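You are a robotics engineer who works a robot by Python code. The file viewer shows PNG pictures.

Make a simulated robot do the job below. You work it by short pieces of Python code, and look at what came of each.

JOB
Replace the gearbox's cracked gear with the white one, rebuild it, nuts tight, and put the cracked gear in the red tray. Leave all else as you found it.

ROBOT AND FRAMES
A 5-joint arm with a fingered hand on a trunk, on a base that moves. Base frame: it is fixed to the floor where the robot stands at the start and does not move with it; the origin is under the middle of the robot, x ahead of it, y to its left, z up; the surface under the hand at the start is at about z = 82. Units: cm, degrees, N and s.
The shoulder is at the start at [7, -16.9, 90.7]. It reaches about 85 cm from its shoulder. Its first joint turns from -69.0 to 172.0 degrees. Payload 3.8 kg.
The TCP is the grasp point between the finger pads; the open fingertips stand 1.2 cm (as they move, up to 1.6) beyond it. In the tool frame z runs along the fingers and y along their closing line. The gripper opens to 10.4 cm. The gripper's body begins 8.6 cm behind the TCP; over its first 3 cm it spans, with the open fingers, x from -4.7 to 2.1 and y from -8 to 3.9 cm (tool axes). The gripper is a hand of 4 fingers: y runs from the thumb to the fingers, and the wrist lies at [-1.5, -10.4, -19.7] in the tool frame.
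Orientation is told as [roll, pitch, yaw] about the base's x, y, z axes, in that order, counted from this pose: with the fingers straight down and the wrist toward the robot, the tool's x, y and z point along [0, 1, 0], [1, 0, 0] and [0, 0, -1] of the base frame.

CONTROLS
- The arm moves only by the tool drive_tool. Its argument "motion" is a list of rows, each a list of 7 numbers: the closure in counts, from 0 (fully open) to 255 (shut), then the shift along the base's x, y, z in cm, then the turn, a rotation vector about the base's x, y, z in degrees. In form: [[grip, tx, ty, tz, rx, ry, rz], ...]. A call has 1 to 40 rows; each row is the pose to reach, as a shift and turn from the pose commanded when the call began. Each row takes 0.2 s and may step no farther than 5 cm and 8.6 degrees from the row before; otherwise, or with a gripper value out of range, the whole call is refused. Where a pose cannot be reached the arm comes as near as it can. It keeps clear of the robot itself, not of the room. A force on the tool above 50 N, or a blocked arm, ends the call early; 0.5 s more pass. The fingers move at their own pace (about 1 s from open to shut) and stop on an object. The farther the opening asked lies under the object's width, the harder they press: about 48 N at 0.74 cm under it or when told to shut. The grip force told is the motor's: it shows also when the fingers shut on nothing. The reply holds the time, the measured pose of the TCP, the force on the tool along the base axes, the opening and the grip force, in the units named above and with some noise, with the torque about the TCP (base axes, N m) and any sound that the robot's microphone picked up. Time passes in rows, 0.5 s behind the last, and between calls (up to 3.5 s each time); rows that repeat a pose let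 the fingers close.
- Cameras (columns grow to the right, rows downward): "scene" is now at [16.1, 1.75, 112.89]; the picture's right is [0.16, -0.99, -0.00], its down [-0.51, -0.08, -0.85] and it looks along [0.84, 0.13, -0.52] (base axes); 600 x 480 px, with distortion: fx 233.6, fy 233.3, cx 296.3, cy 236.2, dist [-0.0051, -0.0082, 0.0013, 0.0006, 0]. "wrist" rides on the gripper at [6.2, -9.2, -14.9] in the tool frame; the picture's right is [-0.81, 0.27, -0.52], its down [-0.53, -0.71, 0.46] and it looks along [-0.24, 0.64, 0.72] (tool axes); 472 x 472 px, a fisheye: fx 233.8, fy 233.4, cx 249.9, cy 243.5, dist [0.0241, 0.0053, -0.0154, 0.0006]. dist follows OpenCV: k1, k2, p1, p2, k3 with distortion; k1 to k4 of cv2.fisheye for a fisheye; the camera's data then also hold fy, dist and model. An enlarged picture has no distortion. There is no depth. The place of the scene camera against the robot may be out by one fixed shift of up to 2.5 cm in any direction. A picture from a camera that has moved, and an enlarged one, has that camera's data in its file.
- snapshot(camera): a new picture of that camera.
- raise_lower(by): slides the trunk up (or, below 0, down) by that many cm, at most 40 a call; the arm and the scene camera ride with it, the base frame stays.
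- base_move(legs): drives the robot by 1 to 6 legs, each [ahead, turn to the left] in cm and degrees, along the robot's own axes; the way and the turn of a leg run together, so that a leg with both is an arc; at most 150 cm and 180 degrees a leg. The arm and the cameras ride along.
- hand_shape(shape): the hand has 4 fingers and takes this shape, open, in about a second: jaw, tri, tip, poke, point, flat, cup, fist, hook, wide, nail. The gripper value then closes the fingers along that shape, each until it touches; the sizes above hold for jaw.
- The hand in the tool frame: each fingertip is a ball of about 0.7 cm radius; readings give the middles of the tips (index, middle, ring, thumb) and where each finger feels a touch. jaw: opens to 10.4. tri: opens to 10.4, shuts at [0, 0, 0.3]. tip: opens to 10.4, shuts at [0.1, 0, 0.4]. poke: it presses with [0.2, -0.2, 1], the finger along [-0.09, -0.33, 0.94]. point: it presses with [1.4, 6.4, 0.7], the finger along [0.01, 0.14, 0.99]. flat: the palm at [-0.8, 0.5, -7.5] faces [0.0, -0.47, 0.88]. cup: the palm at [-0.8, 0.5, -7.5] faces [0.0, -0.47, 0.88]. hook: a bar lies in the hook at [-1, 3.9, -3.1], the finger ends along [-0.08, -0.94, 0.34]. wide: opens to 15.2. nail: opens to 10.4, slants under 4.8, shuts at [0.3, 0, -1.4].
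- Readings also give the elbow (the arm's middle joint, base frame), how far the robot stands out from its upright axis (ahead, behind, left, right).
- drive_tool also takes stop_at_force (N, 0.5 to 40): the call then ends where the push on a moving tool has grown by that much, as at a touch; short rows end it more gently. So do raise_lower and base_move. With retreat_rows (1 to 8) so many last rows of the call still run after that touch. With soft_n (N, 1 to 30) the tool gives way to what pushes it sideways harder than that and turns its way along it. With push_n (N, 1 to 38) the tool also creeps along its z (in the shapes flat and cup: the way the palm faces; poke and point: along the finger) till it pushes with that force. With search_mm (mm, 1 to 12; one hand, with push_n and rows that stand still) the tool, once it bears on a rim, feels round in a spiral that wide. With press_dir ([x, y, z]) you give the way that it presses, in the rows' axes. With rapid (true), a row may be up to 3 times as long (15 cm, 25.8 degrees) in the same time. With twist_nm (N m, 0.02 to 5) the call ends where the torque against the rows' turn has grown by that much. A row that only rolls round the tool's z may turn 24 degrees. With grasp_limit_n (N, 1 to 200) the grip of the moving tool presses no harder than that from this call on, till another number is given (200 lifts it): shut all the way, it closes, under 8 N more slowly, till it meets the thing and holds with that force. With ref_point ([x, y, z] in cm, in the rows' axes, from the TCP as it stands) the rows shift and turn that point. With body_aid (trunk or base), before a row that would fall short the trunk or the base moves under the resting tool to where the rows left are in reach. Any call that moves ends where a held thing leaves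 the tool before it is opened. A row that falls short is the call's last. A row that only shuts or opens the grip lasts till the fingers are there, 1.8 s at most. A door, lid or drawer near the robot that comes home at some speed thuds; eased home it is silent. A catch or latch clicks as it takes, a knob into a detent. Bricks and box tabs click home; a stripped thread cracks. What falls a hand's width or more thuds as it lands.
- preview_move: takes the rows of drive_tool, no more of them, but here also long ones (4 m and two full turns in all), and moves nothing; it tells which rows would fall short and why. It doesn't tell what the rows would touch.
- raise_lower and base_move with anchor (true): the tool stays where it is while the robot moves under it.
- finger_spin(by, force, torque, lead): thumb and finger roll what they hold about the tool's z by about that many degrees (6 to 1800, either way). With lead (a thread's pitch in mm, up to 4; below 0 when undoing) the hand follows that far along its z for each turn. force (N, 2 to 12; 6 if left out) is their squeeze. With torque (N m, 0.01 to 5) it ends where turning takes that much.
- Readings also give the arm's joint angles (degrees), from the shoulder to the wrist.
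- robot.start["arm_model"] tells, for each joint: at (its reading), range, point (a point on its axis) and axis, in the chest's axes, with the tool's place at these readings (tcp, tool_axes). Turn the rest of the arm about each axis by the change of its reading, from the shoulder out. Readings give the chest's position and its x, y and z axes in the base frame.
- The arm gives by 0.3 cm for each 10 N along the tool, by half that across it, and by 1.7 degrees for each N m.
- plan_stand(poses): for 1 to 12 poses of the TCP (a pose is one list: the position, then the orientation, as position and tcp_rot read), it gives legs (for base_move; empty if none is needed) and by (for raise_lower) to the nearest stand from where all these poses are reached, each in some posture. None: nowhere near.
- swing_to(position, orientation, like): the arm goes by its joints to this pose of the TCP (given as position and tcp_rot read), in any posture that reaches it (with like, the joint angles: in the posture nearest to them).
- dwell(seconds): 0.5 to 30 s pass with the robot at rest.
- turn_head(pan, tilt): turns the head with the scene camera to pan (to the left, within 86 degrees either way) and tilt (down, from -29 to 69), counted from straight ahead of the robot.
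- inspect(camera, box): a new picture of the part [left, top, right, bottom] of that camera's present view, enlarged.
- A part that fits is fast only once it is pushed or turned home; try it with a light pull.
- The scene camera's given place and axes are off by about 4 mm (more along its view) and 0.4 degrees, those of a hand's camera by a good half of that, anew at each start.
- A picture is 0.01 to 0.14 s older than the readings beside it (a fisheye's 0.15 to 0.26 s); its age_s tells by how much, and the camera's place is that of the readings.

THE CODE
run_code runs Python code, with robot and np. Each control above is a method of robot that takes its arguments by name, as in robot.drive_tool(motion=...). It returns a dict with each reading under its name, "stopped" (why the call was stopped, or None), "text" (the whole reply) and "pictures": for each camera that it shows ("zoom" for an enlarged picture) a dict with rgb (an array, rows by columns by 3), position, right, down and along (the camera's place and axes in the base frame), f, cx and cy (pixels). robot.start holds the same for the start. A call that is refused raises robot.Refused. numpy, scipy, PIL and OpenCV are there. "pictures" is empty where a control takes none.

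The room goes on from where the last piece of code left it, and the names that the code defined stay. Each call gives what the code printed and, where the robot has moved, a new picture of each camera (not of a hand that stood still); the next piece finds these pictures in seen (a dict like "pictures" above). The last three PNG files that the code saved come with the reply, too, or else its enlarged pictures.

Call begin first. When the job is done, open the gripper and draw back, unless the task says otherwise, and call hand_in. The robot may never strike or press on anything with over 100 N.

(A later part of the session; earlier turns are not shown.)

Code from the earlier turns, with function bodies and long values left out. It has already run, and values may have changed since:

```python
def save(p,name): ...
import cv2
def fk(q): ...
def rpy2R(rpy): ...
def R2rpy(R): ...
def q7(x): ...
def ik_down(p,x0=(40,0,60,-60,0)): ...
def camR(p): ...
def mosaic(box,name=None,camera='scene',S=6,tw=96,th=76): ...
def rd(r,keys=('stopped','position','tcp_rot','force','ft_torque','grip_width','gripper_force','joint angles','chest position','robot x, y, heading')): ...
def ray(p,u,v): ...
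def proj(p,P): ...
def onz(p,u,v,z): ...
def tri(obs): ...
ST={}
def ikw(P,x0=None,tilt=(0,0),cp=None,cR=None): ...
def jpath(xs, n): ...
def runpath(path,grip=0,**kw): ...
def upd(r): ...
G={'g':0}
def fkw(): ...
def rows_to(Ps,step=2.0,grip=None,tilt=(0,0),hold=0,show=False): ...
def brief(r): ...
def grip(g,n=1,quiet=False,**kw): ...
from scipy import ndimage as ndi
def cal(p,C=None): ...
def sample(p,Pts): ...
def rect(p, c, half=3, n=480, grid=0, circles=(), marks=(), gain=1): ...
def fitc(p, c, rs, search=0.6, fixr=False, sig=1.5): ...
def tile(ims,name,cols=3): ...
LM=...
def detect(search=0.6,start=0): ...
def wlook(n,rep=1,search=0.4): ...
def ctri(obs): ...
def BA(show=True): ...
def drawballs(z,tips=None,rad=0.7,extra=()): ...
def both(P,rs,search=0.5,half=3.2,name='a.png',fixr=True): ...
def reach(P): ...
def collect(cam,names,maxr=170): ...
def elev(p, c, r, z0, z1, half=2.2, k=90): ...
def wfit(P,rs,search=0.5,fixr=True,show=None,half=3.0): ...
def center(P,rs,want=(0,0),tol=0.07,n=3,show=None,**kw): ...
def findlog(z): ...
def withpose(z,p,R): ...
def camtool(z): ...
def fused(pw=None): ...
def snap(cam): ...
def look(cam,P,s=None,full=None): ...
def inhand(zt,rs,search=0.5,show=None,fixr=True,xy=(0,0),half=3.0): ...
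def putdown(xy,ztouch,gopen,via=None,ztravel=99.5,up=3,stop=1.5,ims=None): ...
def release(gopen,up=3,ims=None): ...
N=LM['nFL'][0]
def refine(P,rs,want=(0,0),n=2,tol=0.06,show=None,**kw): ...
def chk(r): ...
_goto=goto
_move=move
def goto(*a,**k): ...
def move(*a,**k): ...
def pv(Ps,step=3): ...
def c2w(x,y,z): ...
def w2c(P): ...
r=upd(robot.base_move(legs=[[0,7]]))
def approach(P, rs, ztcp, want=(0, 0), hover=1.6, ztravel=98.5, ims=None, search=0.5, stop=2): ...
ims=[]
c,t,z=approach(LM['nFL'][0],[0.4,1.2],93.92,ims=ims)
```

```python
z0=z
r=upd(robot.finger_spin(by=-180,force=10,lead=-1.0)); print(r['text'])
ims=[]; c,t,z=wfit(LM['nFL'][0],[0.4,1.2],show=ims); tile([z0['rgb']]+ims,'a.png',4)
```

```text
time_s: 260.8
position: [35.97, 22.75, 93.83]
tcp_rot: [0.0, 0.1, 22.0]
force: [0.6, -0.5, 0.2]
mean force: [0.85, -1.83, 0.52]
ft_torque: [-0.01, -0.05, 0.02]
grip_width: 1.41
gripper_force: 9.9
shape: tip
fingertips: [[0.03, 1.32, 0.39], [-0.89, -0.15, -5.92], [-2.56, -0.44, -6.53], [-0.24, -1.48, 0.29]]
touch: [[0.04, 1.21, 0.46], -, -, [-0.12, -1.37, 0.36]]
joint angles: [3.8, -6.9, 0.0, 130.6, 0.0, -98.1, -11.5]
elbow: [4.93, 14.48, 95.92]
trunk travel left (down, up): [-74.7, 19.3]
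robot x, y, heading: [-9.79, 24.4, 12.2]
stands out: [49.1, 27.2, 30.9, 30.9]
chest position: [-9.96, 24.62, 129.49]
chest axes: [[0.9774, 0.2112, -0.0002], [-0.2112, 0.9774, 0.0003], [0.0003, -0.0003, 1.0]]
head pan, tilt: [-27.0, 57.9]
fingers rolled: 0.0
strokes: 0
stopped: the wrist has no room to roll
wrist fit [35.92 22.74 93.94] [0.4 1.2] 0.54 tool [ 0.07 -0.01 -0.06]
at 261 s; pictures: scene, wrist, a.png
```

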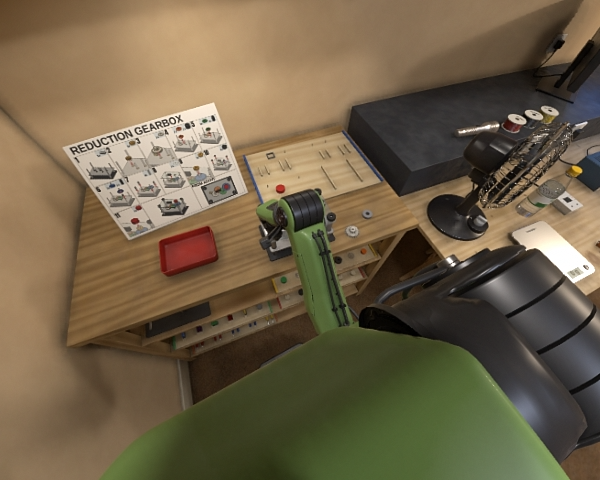

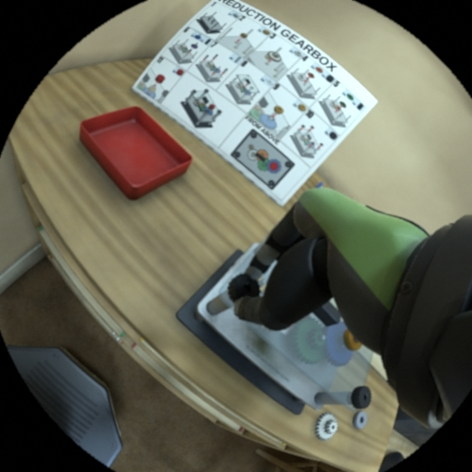

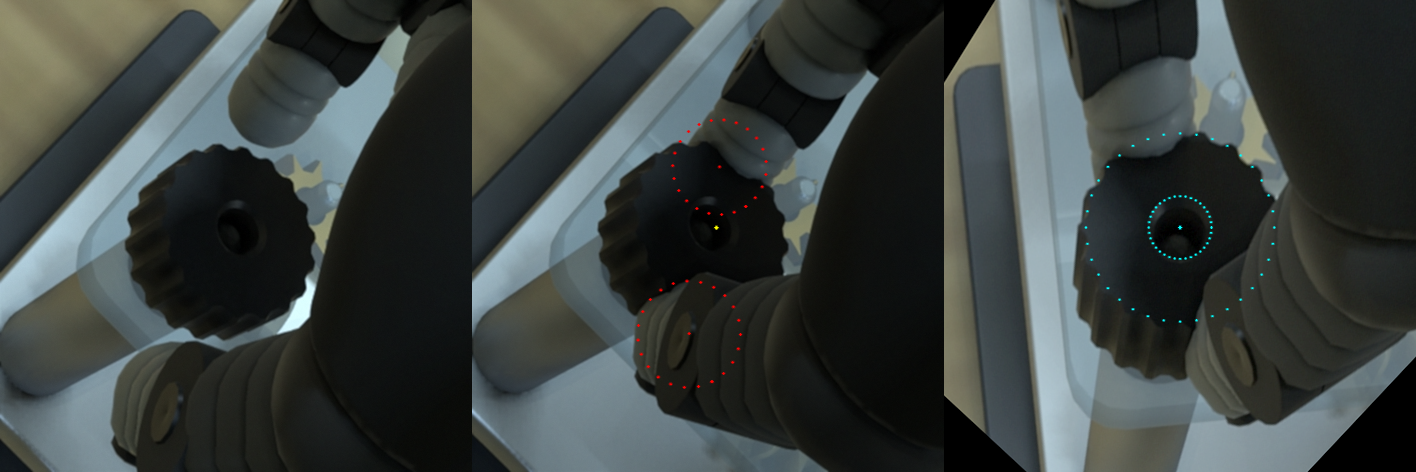

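```python
grip(175,n=2)
z0=look('wrist',N)
r=upd(robot.finger_spin(by=-90,force=6)); print(r['text'])
ims=[]; c,t,z=wfit(LM['nFL'][0],[0.4,1.2],show=ims); tile([z0['rgb']]+ims,'a.png',4)
```

```text
p [35.83, 22.66, 93.96] rot [0.0, 0.0, 22.0] F [-0.2, -0.3, 0.2] T [0.01, 0.03, -0.01] w 3.21 gf 0.0  {'mean force': [0.35, -0.01, -0.75]}
time_s: 270.2
position: [35.82, 22.68, 93.91]
tcp_rot: [0.0, 0.1, 22.0]
force: [-0.8, -0.4, 0.4]
mean force: [0.37, -0.16, 0.01]
ft_torque: [0.01, -0.02, -0.01]
grip_width: 2.36
gripper_force: 0.1
shape: tip
fingertips: [[0.82, 1.97, 0.5], [-0.82, -0.41, -5.06], [-2.45, -0.59, -5.97], [-0.81, -2.1, 0.32]]
joint angles: [3.8, -6.9, 0.0, 130.6, 0.0, -98.2, -11.5]
elbow: [4.93, 14.48, 95.92]
trunk travel left (down, up): [-74.7, 19.3]
robot x, y, heading: [-9.79, 24.4, 12.2]
stands out: [49.1, 27.2, 30.9, 30.9]
chest position: [-10.0, 24.64, 129.49]
chest axes: [[0.9774, 0.2112, 0.0], [-0.2112, 0.9774, 0.0001], [0.0, -0.0001, 1.0]]
head pan, tilt: [-27.0, 57.9]
fingers rolled: -71.0
strokes: 2
stopped: it turns too hard, or the strokes slip, at about 0.12 N m
wrist fit [35.86 22.74 93.94] [0.4 1.2] 0.62 tool [ 0.06 -0.04 -0.06]
at 271 s; pictures: scene, wrist, a.png
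```

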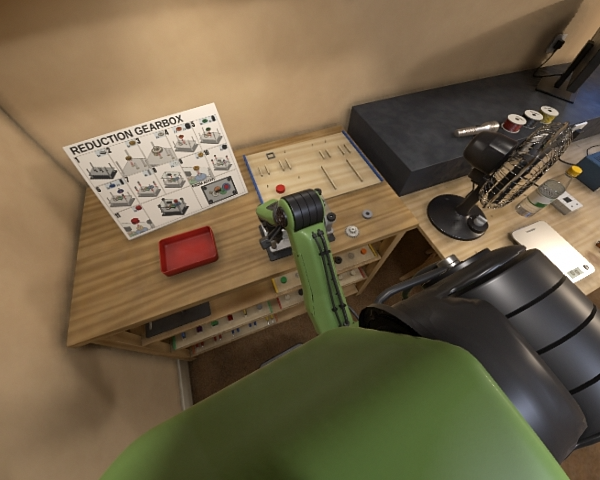

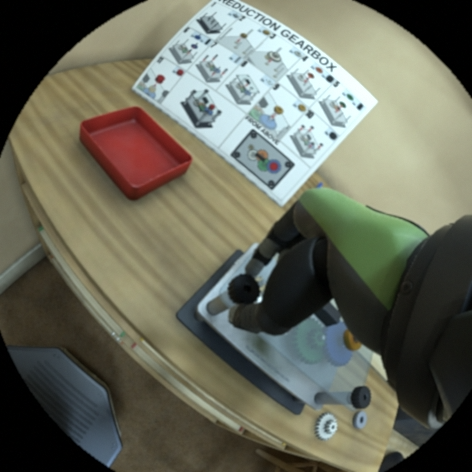

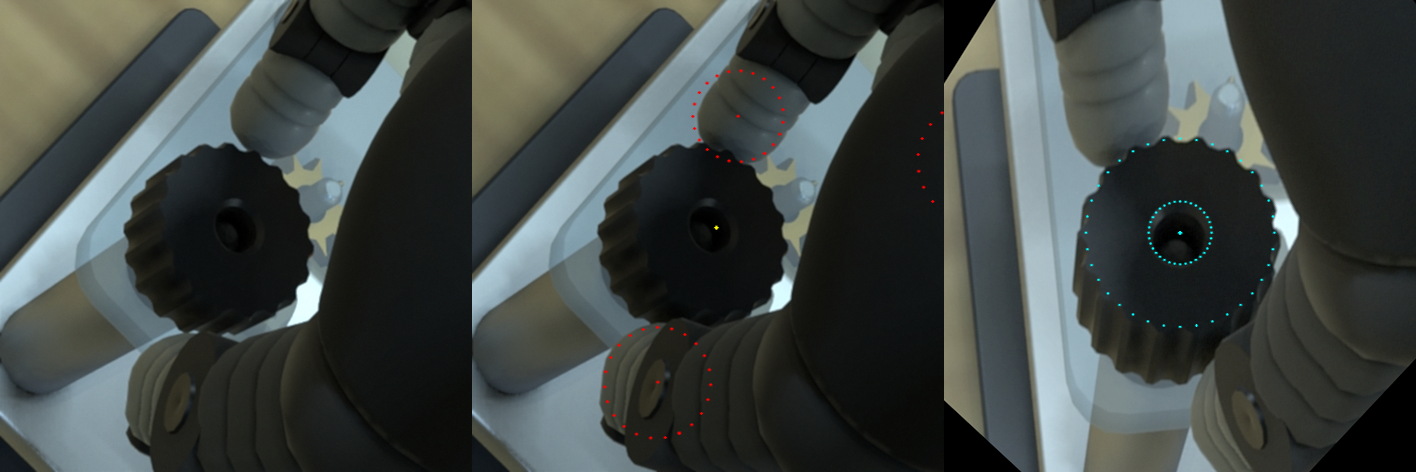

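```python
def polar(z,c,r0,r1,n=720,m=40):
    A=np.radians(np.arange(n)*360/n); rr=np.linspace(r0,r1,m)
    P=np.stack([c[0]+np.outer(rr,np.cos(A)),c[1]+np.outer(rr,np.sin(A)),np.full((m,n),c[2])],-1)
    return sample(cal(z),P)
zA=z; cA=c
r=upd(robot.finger_spin(by=-90,force=12)); print(r['text'].split('head pan')[1]); brief(r)
ims=[]; c,t,z=wfit(LM['nFL'][0],[0.4,1.2],show=ims); tile([zA['rgb']]+ims,'a.png',4)
tile([np.vstack([cv2.resize(polar(zA,cA,0.9,1.5),None,fx=2,fy=2),cv2.resize(polar(z,c,0.9,1.5),None,fx=2,fy=2)])],'b.png')
```

```text
, tilt: [-27.0, 57.9]
fingers rolled: -55.0
strokes: 2
stopped: it turns too hard, or the strokes slip, at about 0.14 N m
p [35.83, 22.69, 93.92] rot [0.0, 0.0, 22.0] F [0.0, -0.2, 1.7] T [0.05, -0.01, 0.0] w 1.46 gf 0.1 STOP:it turns too hard, or the strokes slip, at about 0.14 N m {'mean force': [0.36, -0.99, 0.01], 'fingers rolled': -55.0, 'strokes': 2}
wrist fit [35.86 22.75 93.94] [0.4 1.2] 0.62 tool [ 0.06 -0.01 -0.07]
at 278 s; pictures: scene, wrist, a.png, b.png
```

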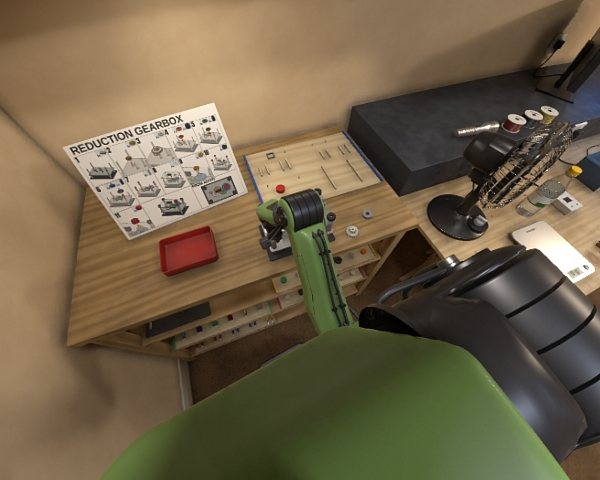

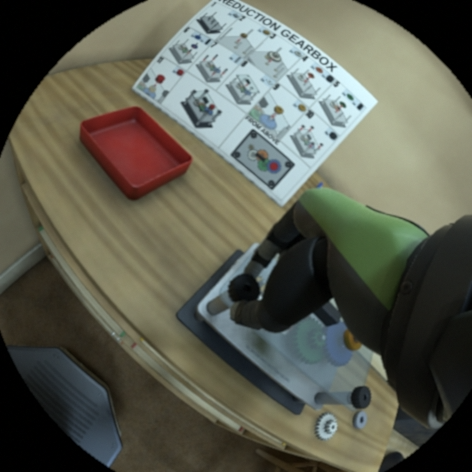

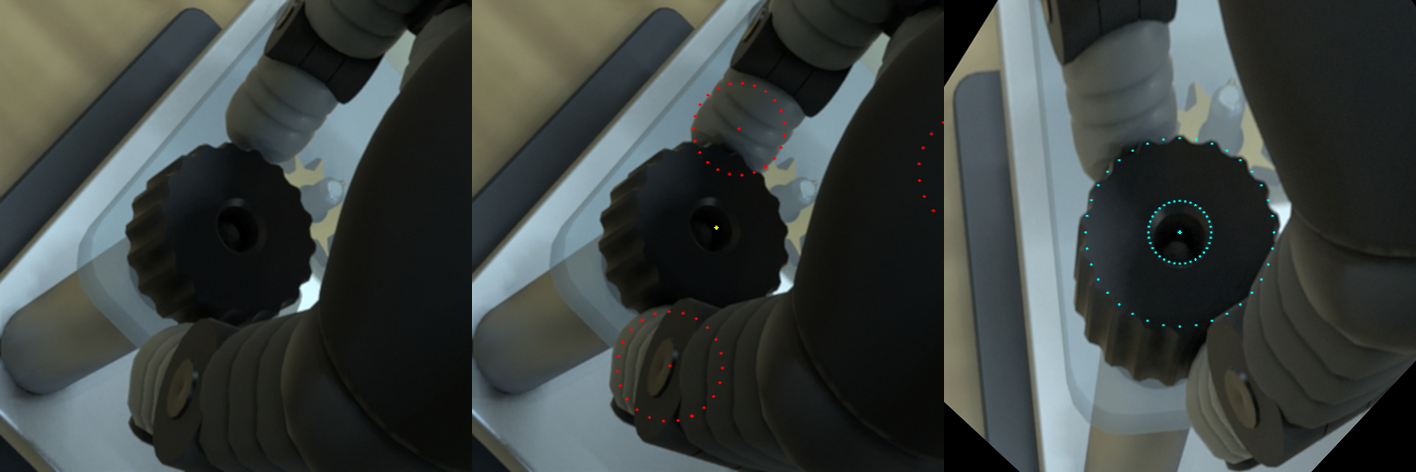

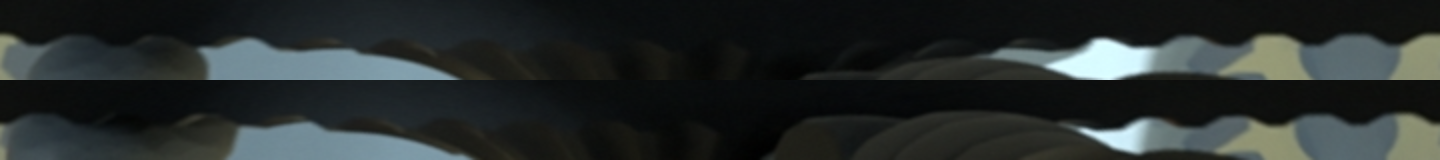

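```python
def knurl(z,c):
    s=polar(z,c,1.17,1.33,m=8).astype(float).mean((0,2)); s=np.log(s+10)
    s=s-ndi.gaussian_filter1d(s,18,mode='wrap'); s=np.clip(s,-0.5,0.5)
    F=np.fft.rfft(s); k=12+np.abs(F[12:30]).argmax()
    return k,round(float(-np.degrees(np.angle(F[20]))/20),1)
print(knurl(zA,cA),knurl(z,c))
strips=[]
for i in range(3):
    r=upd(robot.finger_spin(by=-90,force=12)); brief(r)
    ims=[]; c,t,z=wfit(LM['nFL'][0],[0.4,1.2],show=ims); print(knurl(z,c)); strips.append(cv2.resize(polar(z,c,0.9,1.5),None,fx=2,fy=2))
    if not r['stopped']: break
tile(ims,'a.png',4); tile([np.vstack(strips)],'b.png')
```

```text
(np.int64(17), -0.8) (np.int64(14), 7.3)
p [35.82, 22.66, 93.94] rot [0.0, 0.0, 22.0] F [0.3, 0.3, -0.5] T [0.02, -0.03, -0.03] w 2.97 gf 0.1  {'mean force': [-0.27, -1.42, 0.22], 'fingers rolled': -87.0, 'strokes': 4}
wrist fit [35.92 22.74 93.94] [0.4 1.2] 0.6 tool [ 0.04  0.01 -0.02]
(np.int64(17), 6.0)
at 290 s; pictures: scene, wrist, a.png, b.png
```

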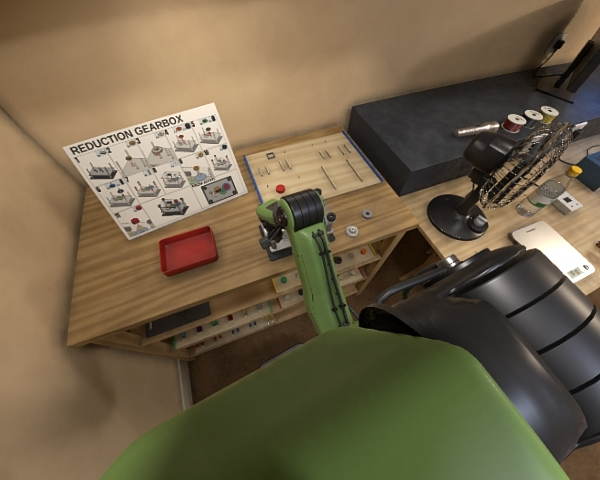

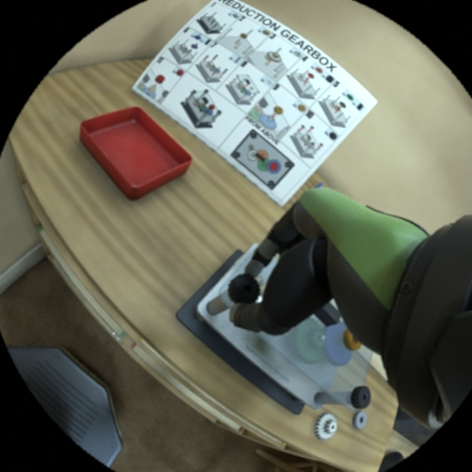

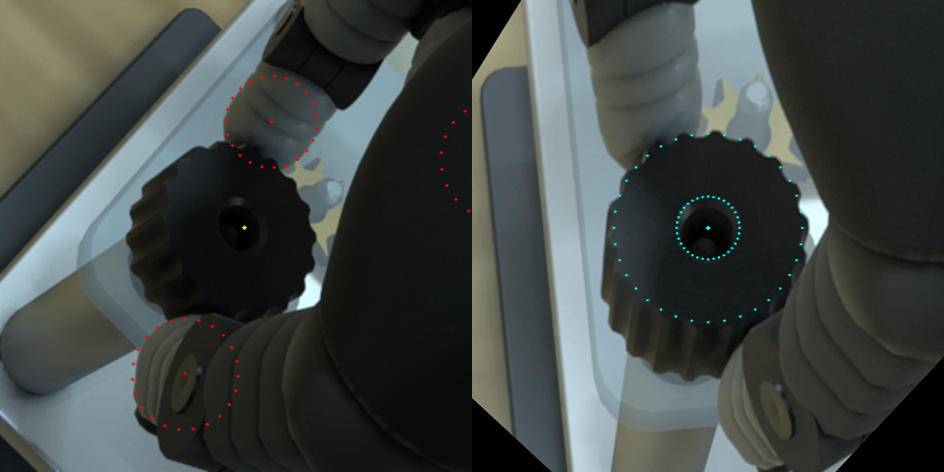

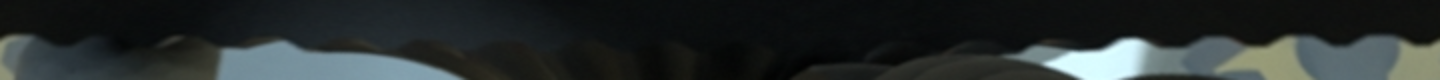

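```python
def nutz(axis,zg,show=None,rs=(0.4,1.2)):
    # height of a nut's top from the wrist view, given its axis
    upd(robot.dwell(seconds=0.5))
    P=np.array([axis[0],axis[1],zg]); z=look('wrist',P); c,r_,s=fitc(z,P,list(rs),search=0.6,fixr=True)
    o=cal(z)['position']; d=c-o; k=((np.array(axis[:2])-o[:2])@d[:2])/(d[:2]@d[:2]); Q=o+k*d
    print('nut top z %.2f side err %.2f score %.2f tcp %s'%(Q[2],np.linalg.norm(Q[:2]-np.array(axis[:2])),s,z['tcp']))
    if show is not None: show+=[z['rgb']]
    return Q[2],z
AX={'nFL':np.array([35.87,22.74])}
ims=[]; h,_=nutz(AX['nFL'],94,ims)
r=upd(robot.finger_spin(by=-360,force=5)); brief(r)
h,_=nutz(AX['nFL'],h,ims)
r=upd(robot.finger_spin(by=-360,force=5,lead=-1.0)); brief(r)
h,_=nutz(AX['nFL'],h,ims)
tile(ims,'a.png',4)
```

```text
nut top z 93.99 side err 0.00 score 0.62 tcp [35.91 22.7  93.92]
p [35.83, 22.66, 93.92] rot [0.0, 0.1, 22.0] F [0.1, 0.0, 0.1] T [0.0, 0.02, -0.02] w 2.96 gf 0.0  {'mean force': [0.46, -0.36, 0.15], 'fingers rolled': -360.0, 'strokes': 11}
nut top z 94.13 side err 0.00 score 0.62 tcp [35.93 22.7  93.91]
p [36.04, 22.71, 93.85] rot [0.0, 0.0, 22.0] F [1.7, -0.7, 0.0] T [-0.04, -0.01, -0.03] w 2.33 gf 4.8 STOP:the wrist has no room to roll {'mean force': [0.91, 0.17, -0.08], 'touch': [[0.11, 1.07, 0.38], None, None, [0.17, -1.39, 0.21]], 'fingers rolled': 0.0, 'strokes': 0}
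nut top z 94.16 side err 0.01 score 0.65 tcp [35.99 22.67 93.87]
at 319 s; pictures: scene, wrist, a.png
```

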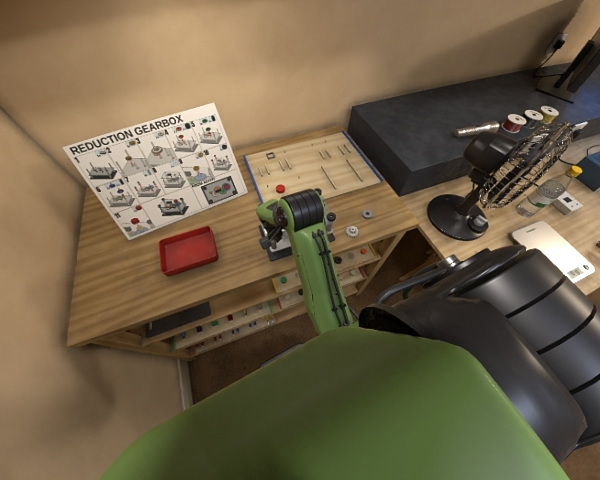

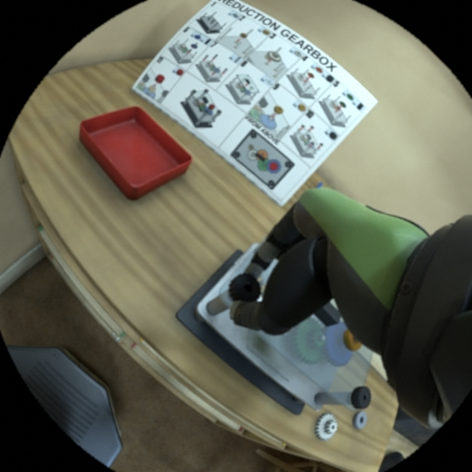

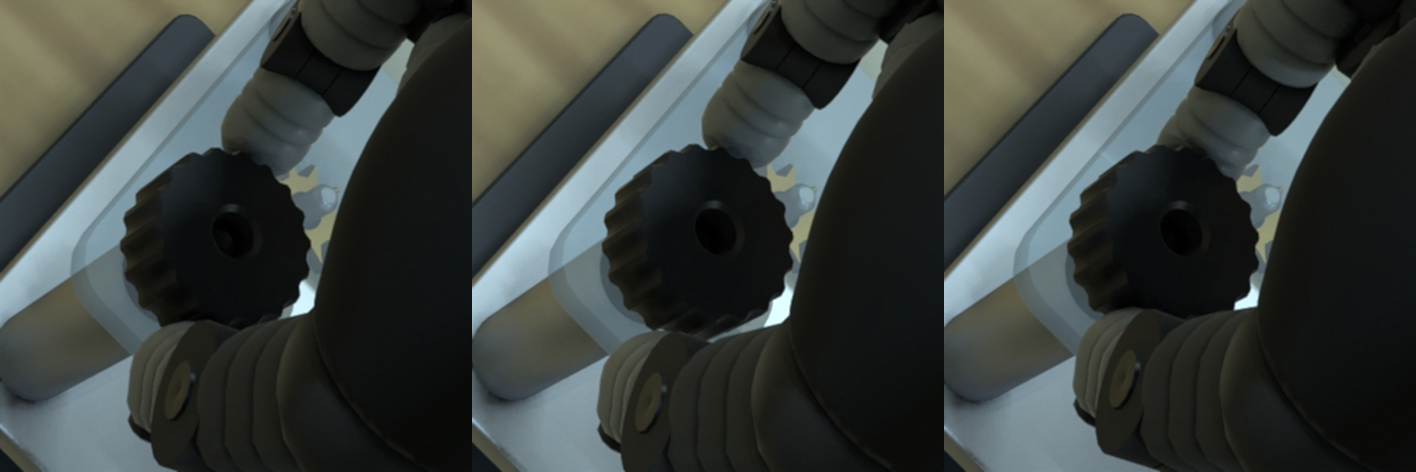

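```python
def recenter(axis,ztop,dz=-0.03):
    # put the TCP on the nut's axis, level with its top, using the wrist view
    P=np.array([axis[0],axis[1],ztop]); c,t,z=wfit(P,[0.4,1.2],search=0.6)
    e=np.array([axis[0],axis[1],ztop+dz])-z['tcp']; return e
def pulltest(up=0.25,f=4):
    r0=grip(255,n=4,grasp_limit_n=f,quiet=True); f0=np.array(r0['mean force']); w0=r0['grip_width']
    r=move([0,0,up],step=0.1,hold=4,quiet=True); f1=np.array(r['mean force'])
    print('pull',f0,f1,'w',w0,r['grip_width'],r.get('heard'),r['stopped'],r.get('touch'))
    return f1[2]-f0[2]
grip(172,n=1,quiet=True)
ims=[]
for k in range(2):
    move([0,0,h-0.02-fused()[0][2]],quiet=True)
    r=upd(robot.finger_spin(by=-360,force=4)); brief(r); G['g']=172
    h,_=nutz(AX['nFL'],h+0.15,ims)
df=pulltest(); h2,_=nutz(AX['nFL'],h,ims)
tile(ims,'a.png',4)
```

```text
p [35.95, 22.71, 93.99] rot [0.1, 0.0, 22.0] F [-0.3, 0.1, 0.8] T [-0.02, -0.02, 0.0] w 2.81 gf 0.2  {'mean force': [0.45, -0.49, 0.46], 'fingers rolled': -358.0, 'strokes': 11}
nut top z 94.23 side err 0.01 score 0.65 tcp [35.91 22.72 94.06]
p [35.96, 22.81, 94.31] rot [0.1, 0.0, 22.0] F [0.1, -0.9, 0.7] T [-0.01, 0.01, -0.02] w 2.98 gf 0.0  {'mean force': [0.16, -0.1, -0.2], 'fingers rolled': -359.0, 'strokes': 11}
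nut top z 94.40 side err 0.03 score 0.64 tcp [35.89 22.74 94.32]
pull [0.18 0.06 0.27] [ 0.24  0.11 -0.33] w 1.76 1.56 None None [[0.18, 1.28, 0.43], None, None, [0.09, -1.36, 0.46]]
nut top z 94.48 side err 0.07 score 0.60 tcp [35.87 22.71 94.49]
at 375 s; pictures: scene, wrist, a.png
```

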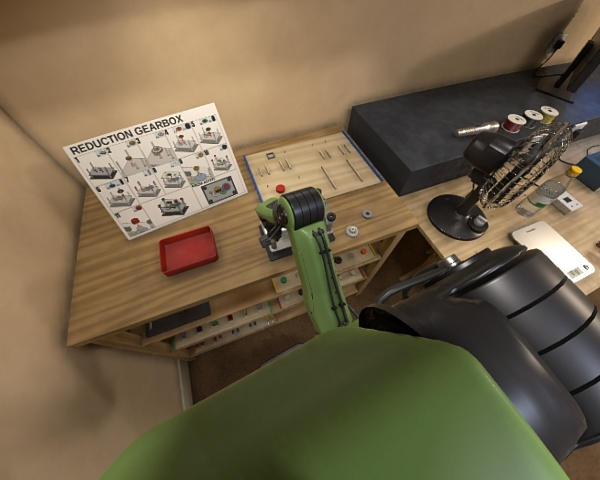

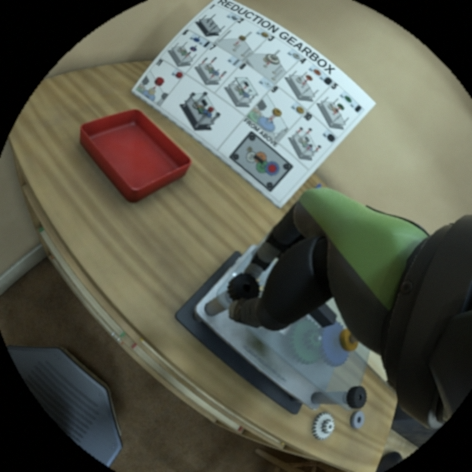

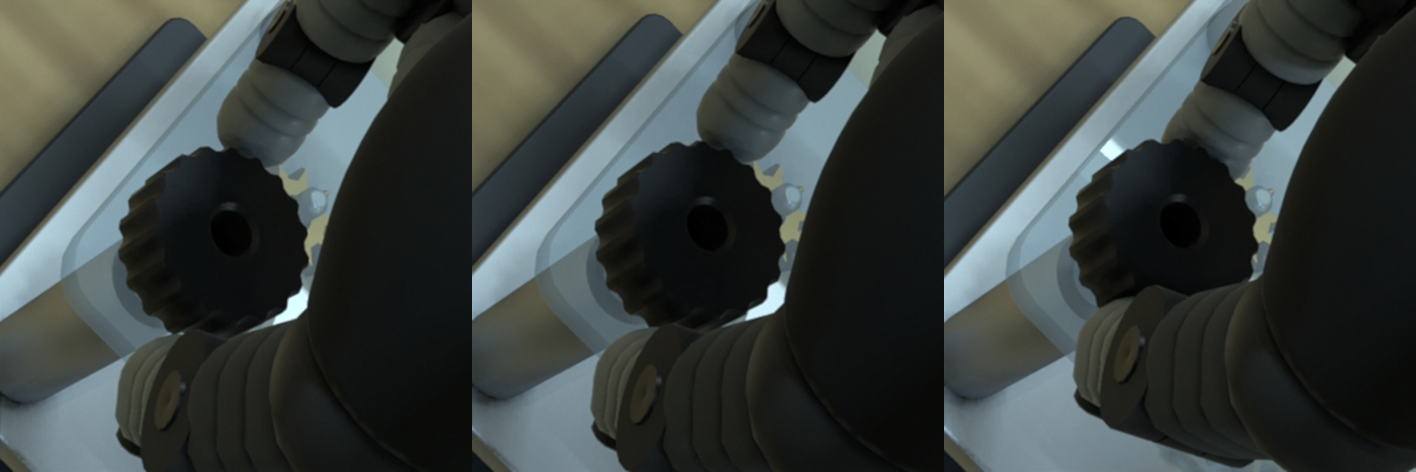

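```python
ims=[]
r=move([0,0,0.5],step=0.1,stop_at_force=2.5,hold=3); h2,_=nutz(AX['nFL'],h+0.5,ims); inhand(-0.05,[0.4,1.2],show=ims)
tile(ims,'a.png',4)
```

```text
p [35.94, 22.69, 95.06] rot [0.1, 0.0, 22.0] F [0.6, -0.1, -0.2] T [-0.03, 0.01, -0.03] w 1.45 gf 4.1  {'mean force': [0.11, -0.01, 0.11], 'touch': [[0.12, 1.26, 0.38], None, None, [0.07, -1.36, 0.28]]}
nut top z 94.92 side err 0.23 score 0.53 tcp [35.91 22.67 95.06]
in hand [ 0.26  0.   -0.05] [0.4 1.2] 0.56 world [35.82 22.91 95.11]
at 377 s; pictures: scene, wrist, a.png
```

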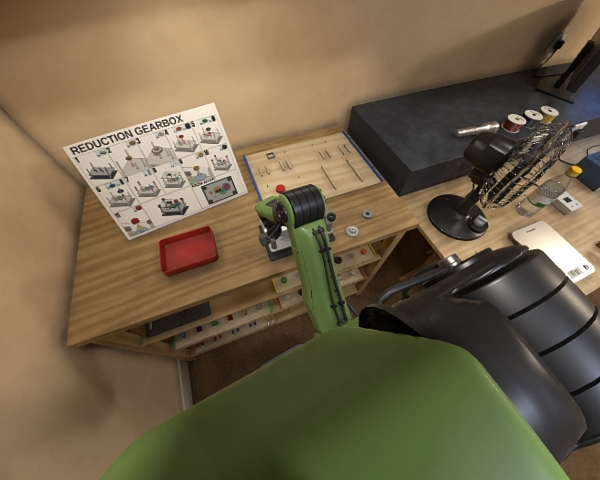

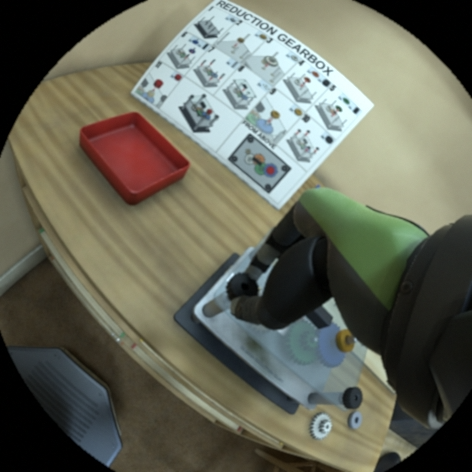

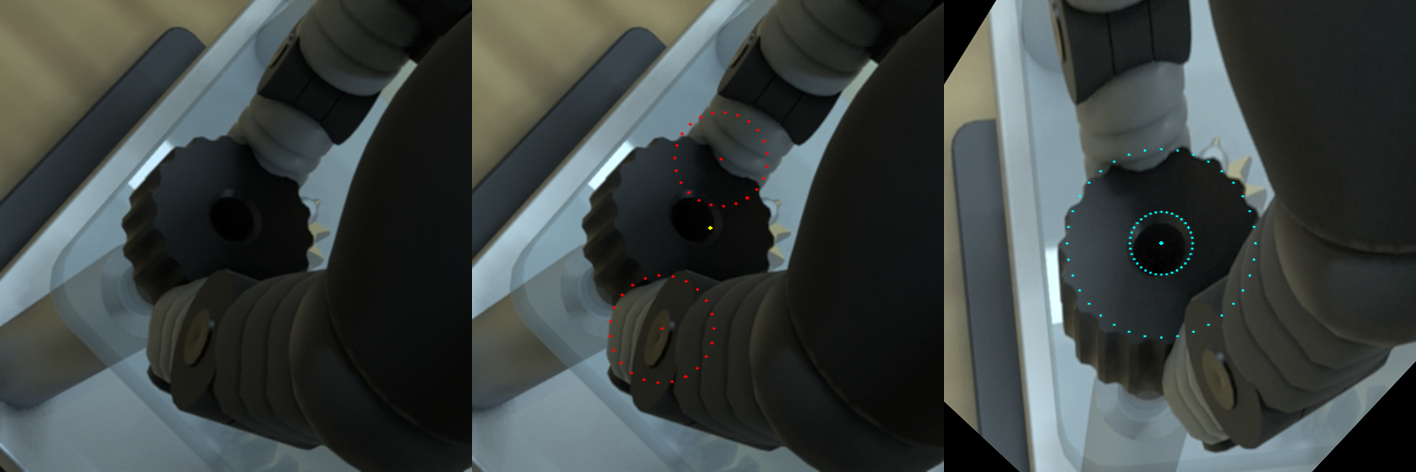

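```python
ims=[]
inhand(-0.05,[0.4,1.2],show=ims)
r=move([0,0,-0.72],step=0.1,stop_at_force=2.0,hold=2); inhand(-0.05,[0.4,1.2],show=ims)
tile(ims,'a.png',4)
```

```text
in hand [ 0.26  0.   -0.05] [0.4 1.2] 0.56 world [35.82 22.91 95.11]
p [35.92, 22.65, 94.53] rot [0.0, 0.1, 22.0] F [0.9, -1.6, -0.4] T [-0.02, 0.01, 0.01] w 1.39 gf 3.6 STOP:stopped in row 8: the force on the tool changed by as much as was asked; the commanded pose now lies on the row's line, as far along as the tool got {'touch': [[0.14, 1.19, 0.44], None, None, [0.09, -1.43, 0.28]], 'stopped in row 8': "the force on the tool changed by as much as was asked; the commanded pose now lies on the row's line, as far along as the tool got"}
in hand [ 0.25 -0.03 -0.05] [0.4 1.2] 0.56 world [35.8  22.84 94.52]
at 379 s; pictures: scene, wrist, a.png
```

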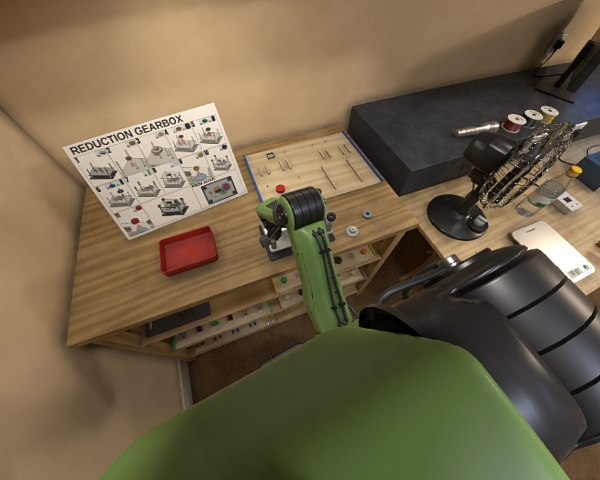

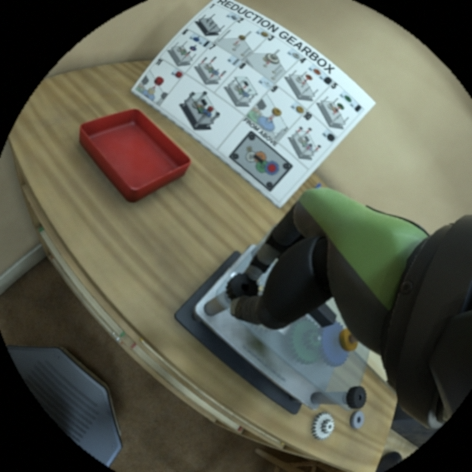

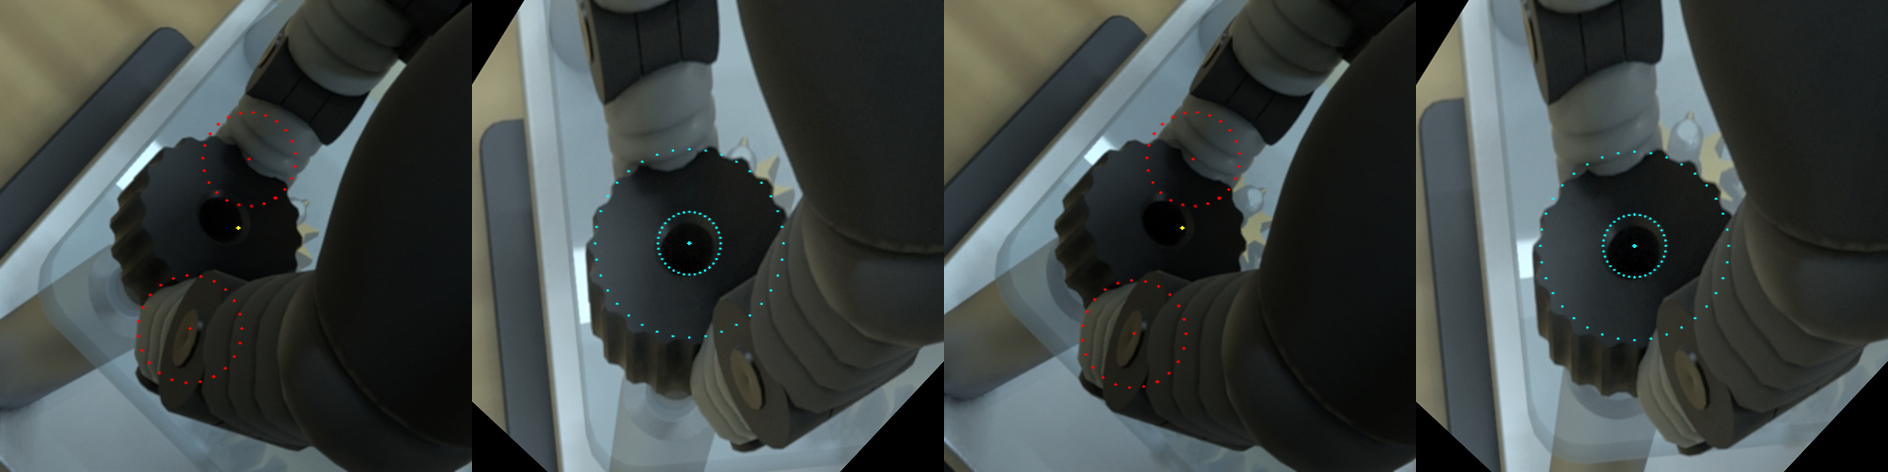

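```python
ims=[]
r=move([0,0,0.15],step=0.1,hold=2); inhand(-0.05,[0.4,1.2])
for i in range(3):
    r=upd(robot.dwell(seconds=3)); print(r['grip_width'],r.get('touch')); inhand(-0.05,[0.4,1.2],show=ims if i==2 else None)
tile(ims,'a.png',4)
```

```text
p [35.96, 22.76, 94.63] rot [0.1, 0.0, 22.0] F [-0.3, -1.0, -0.3] T [0.0, 0.03, 0.01] w 1.38 gf 4.1  {'mean force': [-0.06, -1.02, 0.0], 'touch': [[0.11, 1.19, 0.42], None, None, [0.23, -1.38, 0.39]]}
in hand [ 0.26 -0.06 -0.05] [0.4 1.2] 0.55 world [35.78 22.96 94.65]
1.38 [[0.12, 1.14, 0.36], None, None, [0.2, -1.35, 0.39]]
in hand [ 0.45 -0.07 -0.05] [0.4 1.2] 0.57 world [35.72 23.1  94.66]
1.38 [[0.02, 1.22, 0.33], None, None, [0.23, -1.38, 0.41]]
in hand [ 0.44 -0.07 -0.05] [0.4 1.2] 0.56 world [35.72 23.09 94.66]
1.3 [[0.07, 1.27, 0.38], None, None, [0.04, -1.32, 0.29]]
in hand [ 0.45  0.02 -0.05] [0.4 1.2] 0.57 world [35.78 23.12 94.66]
at 389 s; pictures: scene, wrist, a.png
```

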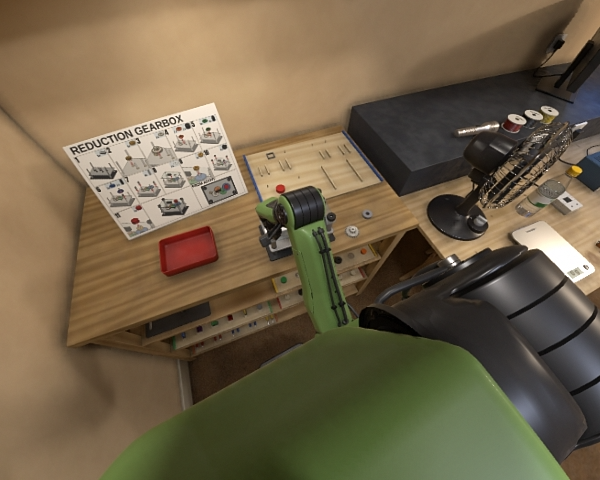

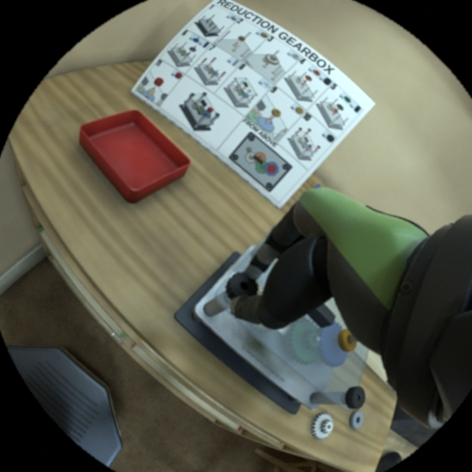

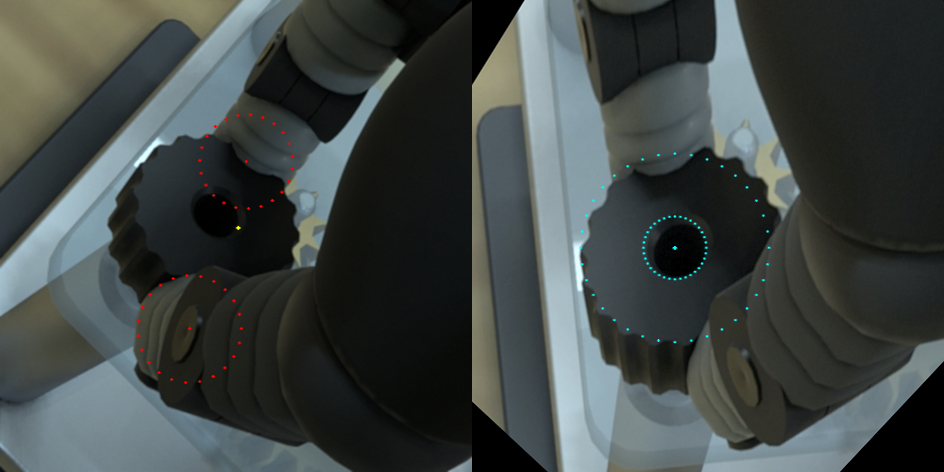

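```python
ims=[]
tx=ST['R'][:,0].copy(); tx[2]=0
r=move(-0.3*tx,step=0.1,hold=2,grasp_limit_n=3); inhand(-0.05,[0.4,1.2],show=ims,xy=(0.4,0))
r=move([0,0,-0.35],step=0.07,stop_at_force=2.5,hold=2); inhand(-0.05,[0.4,1.2],show=ims,xy=(0.4,0))
tile(ims,'a.png',4)
```

```text
p [36.02, 22.59, 94.62] rot [0.0, 0.2, 21.4] F [-0.2, 1.0, 0.3] T [0.03, 0.02, -0.02] w 1.28 gf 2.3  {'mean force': [0.35, 0.03, -0.11], 'touch': [[0.1, 1.27, 0.4], None, None, [0.14, -1.26, 0.27]]}
in hand [ 0.37  0.   -0.05] [0.4 1.2] 0.58 world [35.86 22.86 94.7 ]
p [35.99, 22.59, 94.4] rot [0.0, 0.1, 21.4] F [-1.0, -0.4, 0.8] T [0.04, 0.0, 0.01] w 1.21 gf 3.3  {'mean force': [-0.03, 0.05, 0.05], 'touch': [[0.12, 1.07, 0.45], None, None, [0.15, -1.45, 0.33]]}
in hand [ 0.35 -0.07 -0.05] [0.4 1.2] 0.6 world [35.83 22.82 94.43]
at 392 s; pictures: scene, wrist, a.png
```

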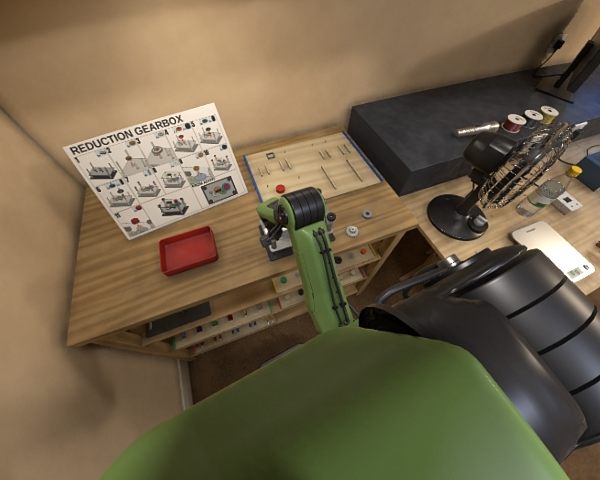

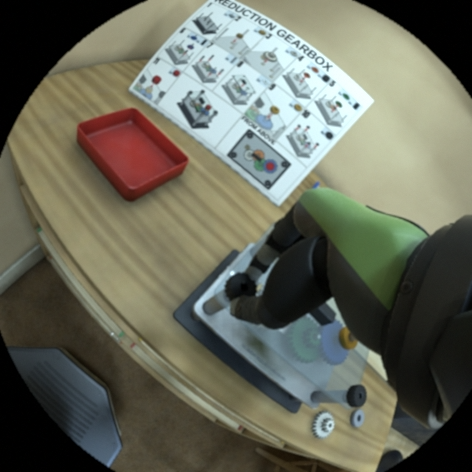

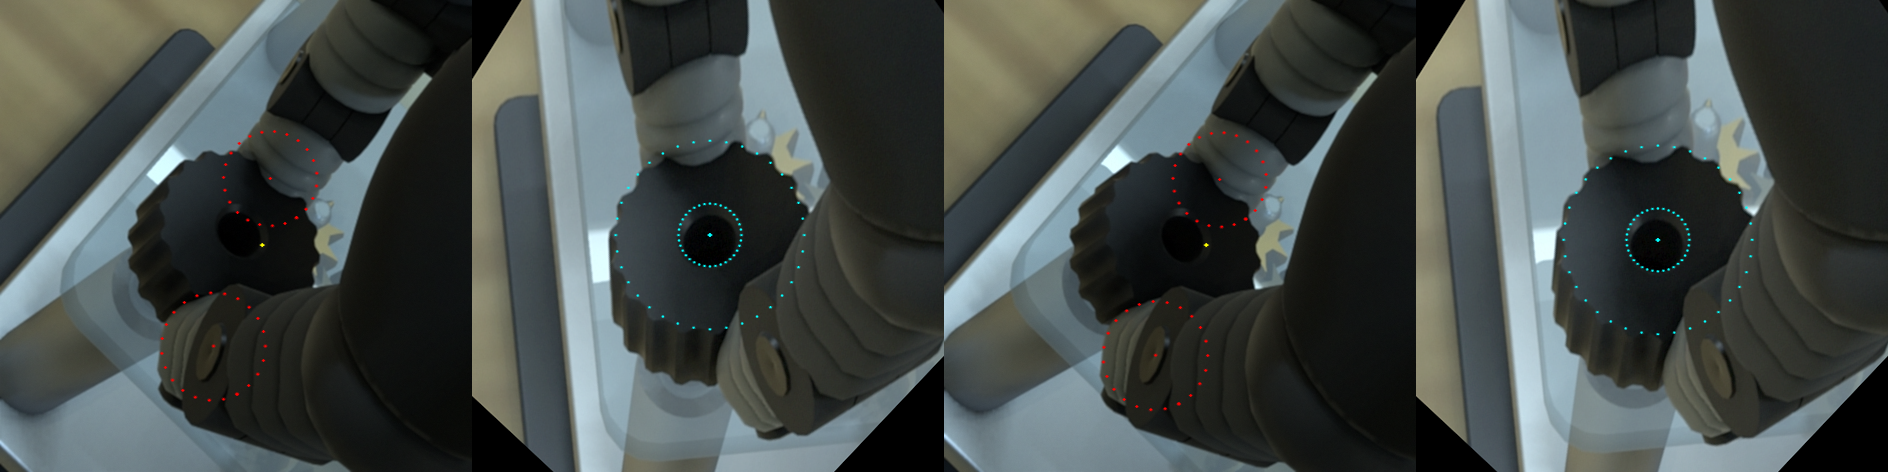

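```python
ims=[]
r=move([0,0,-0.12],step=0.06,stop_at_force=2.0,hold=2)
grip(165,n=2); h,_=nutz(AX['nFL'],94.4,ims)
move([0,0,3.0],step=0.5,tilt=(0,0))
upd(robot.hand_shape(shape='tri')); G['g']=0; grip(165)
h,_=nutz(AX['nFL'],94.4,ims)
tile(ims,'a.png',4)
```

```text
p [35.97, 22.59, 94.37] rot [0.0, 0.1, 21.4] F [0.0, -0.6, 1.2] T [-0.01, -0.01, -0.01] w 1.2 gf 2.9 STOP:stopped in row 4: the force on the tool changed by as much as was asked; the commanded pose now lies on the row's line, as far along as the tool got {'mean force': [-0.2, -1.11, 2.04], 'touch': [[0.09, 1.21, 0.42], None, None, [0.12, -1.29, 0.29]], 'stopped in row 4': "the force on the tool changed by as much as was asked; the commanded pose now lies on the row's line, as far along as the tool got"}
p [36.09, 22.43, 94.21] rot [0.0, 0.2, 21.4] F [0.0, -0.4, 0.4] T [-0.04, 0.05, -0.01] w 3.47 gf 0.1  {'mean force': [0.16, -0.06, 0.49]}
nut top z 94.33 side err 0.00 score 0.67 tcp [36.03 22.45 94.24]
p [36.03, 22.47, 97.23] rot [0.0, 0.1, 21.9] F [1.1, -0.1, 0.4] T [0.0, 0.0, -0.04] w 3.47 gf 0.1  
p [36.03, 22.48, 97.22] rot [0.1, 0.1, 21.9] F [-0.5, 0.1, -0.4] T [0.03, 0.03, -0.04] w 3.58 gf 0.0  {'mean force': [-0.03, -0.09, -0.08]}
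nut top z 94.21 side err 0.03 score 0.75 tcp [36.01 22.45 97.21]
at 400 s; pictures: scene, wrist, a.png
```

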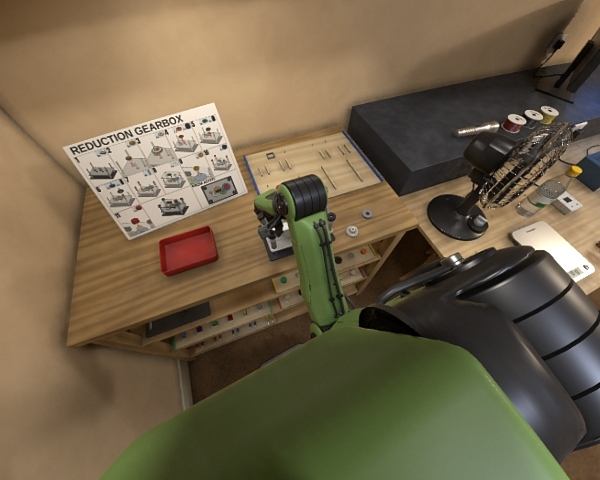

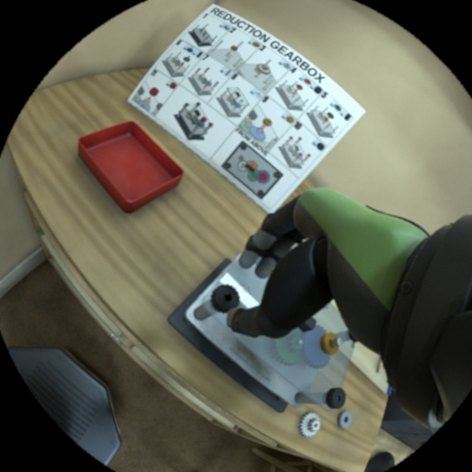

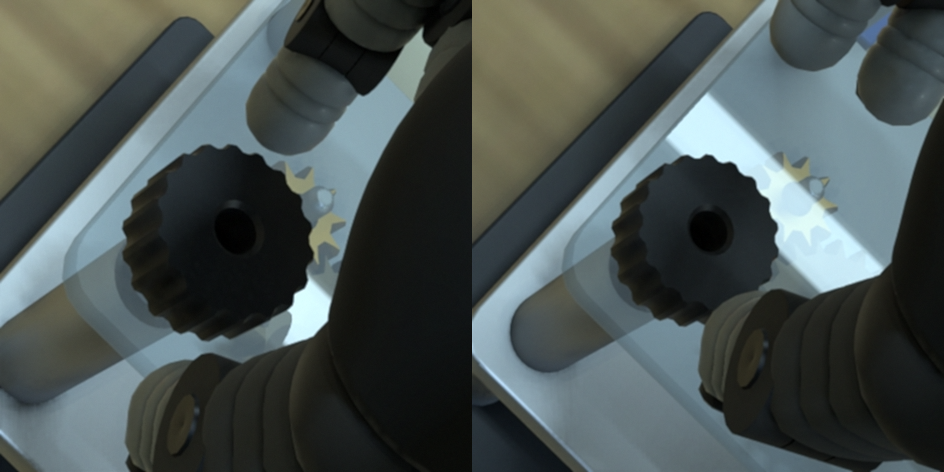

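```python
ims=[]
c,t,z=approach([35.85,22.75,94.3],[0.4,1.2],94.15,want=(0,0.05),ztravel=None)
r=grip(255,n=4,grasp_limit_n=8); print(r['fingertips'])
inhand(-0.15,[0.4,1.2],show=ims)
r=move([0,0,1.2],step=0.15,stop_at_force=3,hold=2,tilt=(0,0)); print(r['fingertips'])
inhand(-0.15,[0.4,1.2])
r=upd(robot.dwell(seconds=4)); brief(r); inhand(-0.15,[0.4,1.2],show=ims)
tile(ims,'a.png',4)
```

```text
wrist fit [35.8 22.8 94.3] [0.4 1.2] 0.69 tool [0.03 0.05 1.53]
p [35.84, 22.73, 94.32] rot [0.0, 0.1, 22.3] F [-0.7, -0.4, -0.1] T [0.0, -0.01, 0.02] w 3.6 gf 0.0  
wrist fit [35.92 22.67 94.3 ] [0.4 1.2] 0.68 tool [-0.1   0.05 -0.01]
p [35.82, 22.73, 94.31] rot [0.0, 0.1, 22.3] F [-0.7, -0.6, -0.8] T [0.01, 0.02, -0.01] w 1.87 gf 7.4  {'mean force': [-0.02, 0.11, 0.1], 'touch': [[0.56, 1.17, 0.42], [-0.6, 1.05, 0.3], None, [0.0, -1.32, 0.24]]}
[[0.9, 1.53, 0.37], [-0.91, 1.61, 0.39], [-2.54, -0.52, -6.51], [0.06, -1.96, 0.33]]
in hand [-0.04 -0.02 -0.15] [0.4 1.2] 0.65 world [35.82 22.72 94.44]
p [35.8, 22.7, 94.36] rot [0.0, 0.0, 22.3] F [-0.5, -1.0, 0.6] T [-0.01, -0.01, -0.02] w 1.88 gf 7.9 STOP:stopped in row 3: the force on the tool changed by as much as was asked; the commanded pose now lies on the row's line, as far along as the tool got {'touch': [[0.62, 1.2, 0.41], [-0.62, 1.12, 0.29], None, [-0.07, -1.29, 0.29]], 'stopped in row 3': "the force on the tool changed by as much as was asked; the commanded pose now lies on the row's line, as far along as the tool got"}
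[[0.9, 1.53, 0.37], [-0.8, 1.49, 0.33], [-2.49, -0.31, -6.61], [0.06, -1.96, 0.33]]
in hand [-0.03 -0.02 -0.15] [0.4 1.2] 0.65 world [35.82 22.69 94.55]
p [35.78, 22.7, 94.34] rot [0.0, 0.1, 22.3] F [0.2, -0.1, -0.4] T [0.02, 0.0, 0.04] w 1.88 gf 8.3  {'mean force': [0.03, 0.24, -0.02], 'touch': [[0.65, 1.21, 0.37], [-0.58, 1.07, 0.25], None, [0.0, -1.31, 0.3]]}
in hand [-0.03 -0.02 -0.15] [0.4 1.2] 0.65 world [35.8  22.69 94.54]
at 411 s; pictures: scene, wrist, a.png
```

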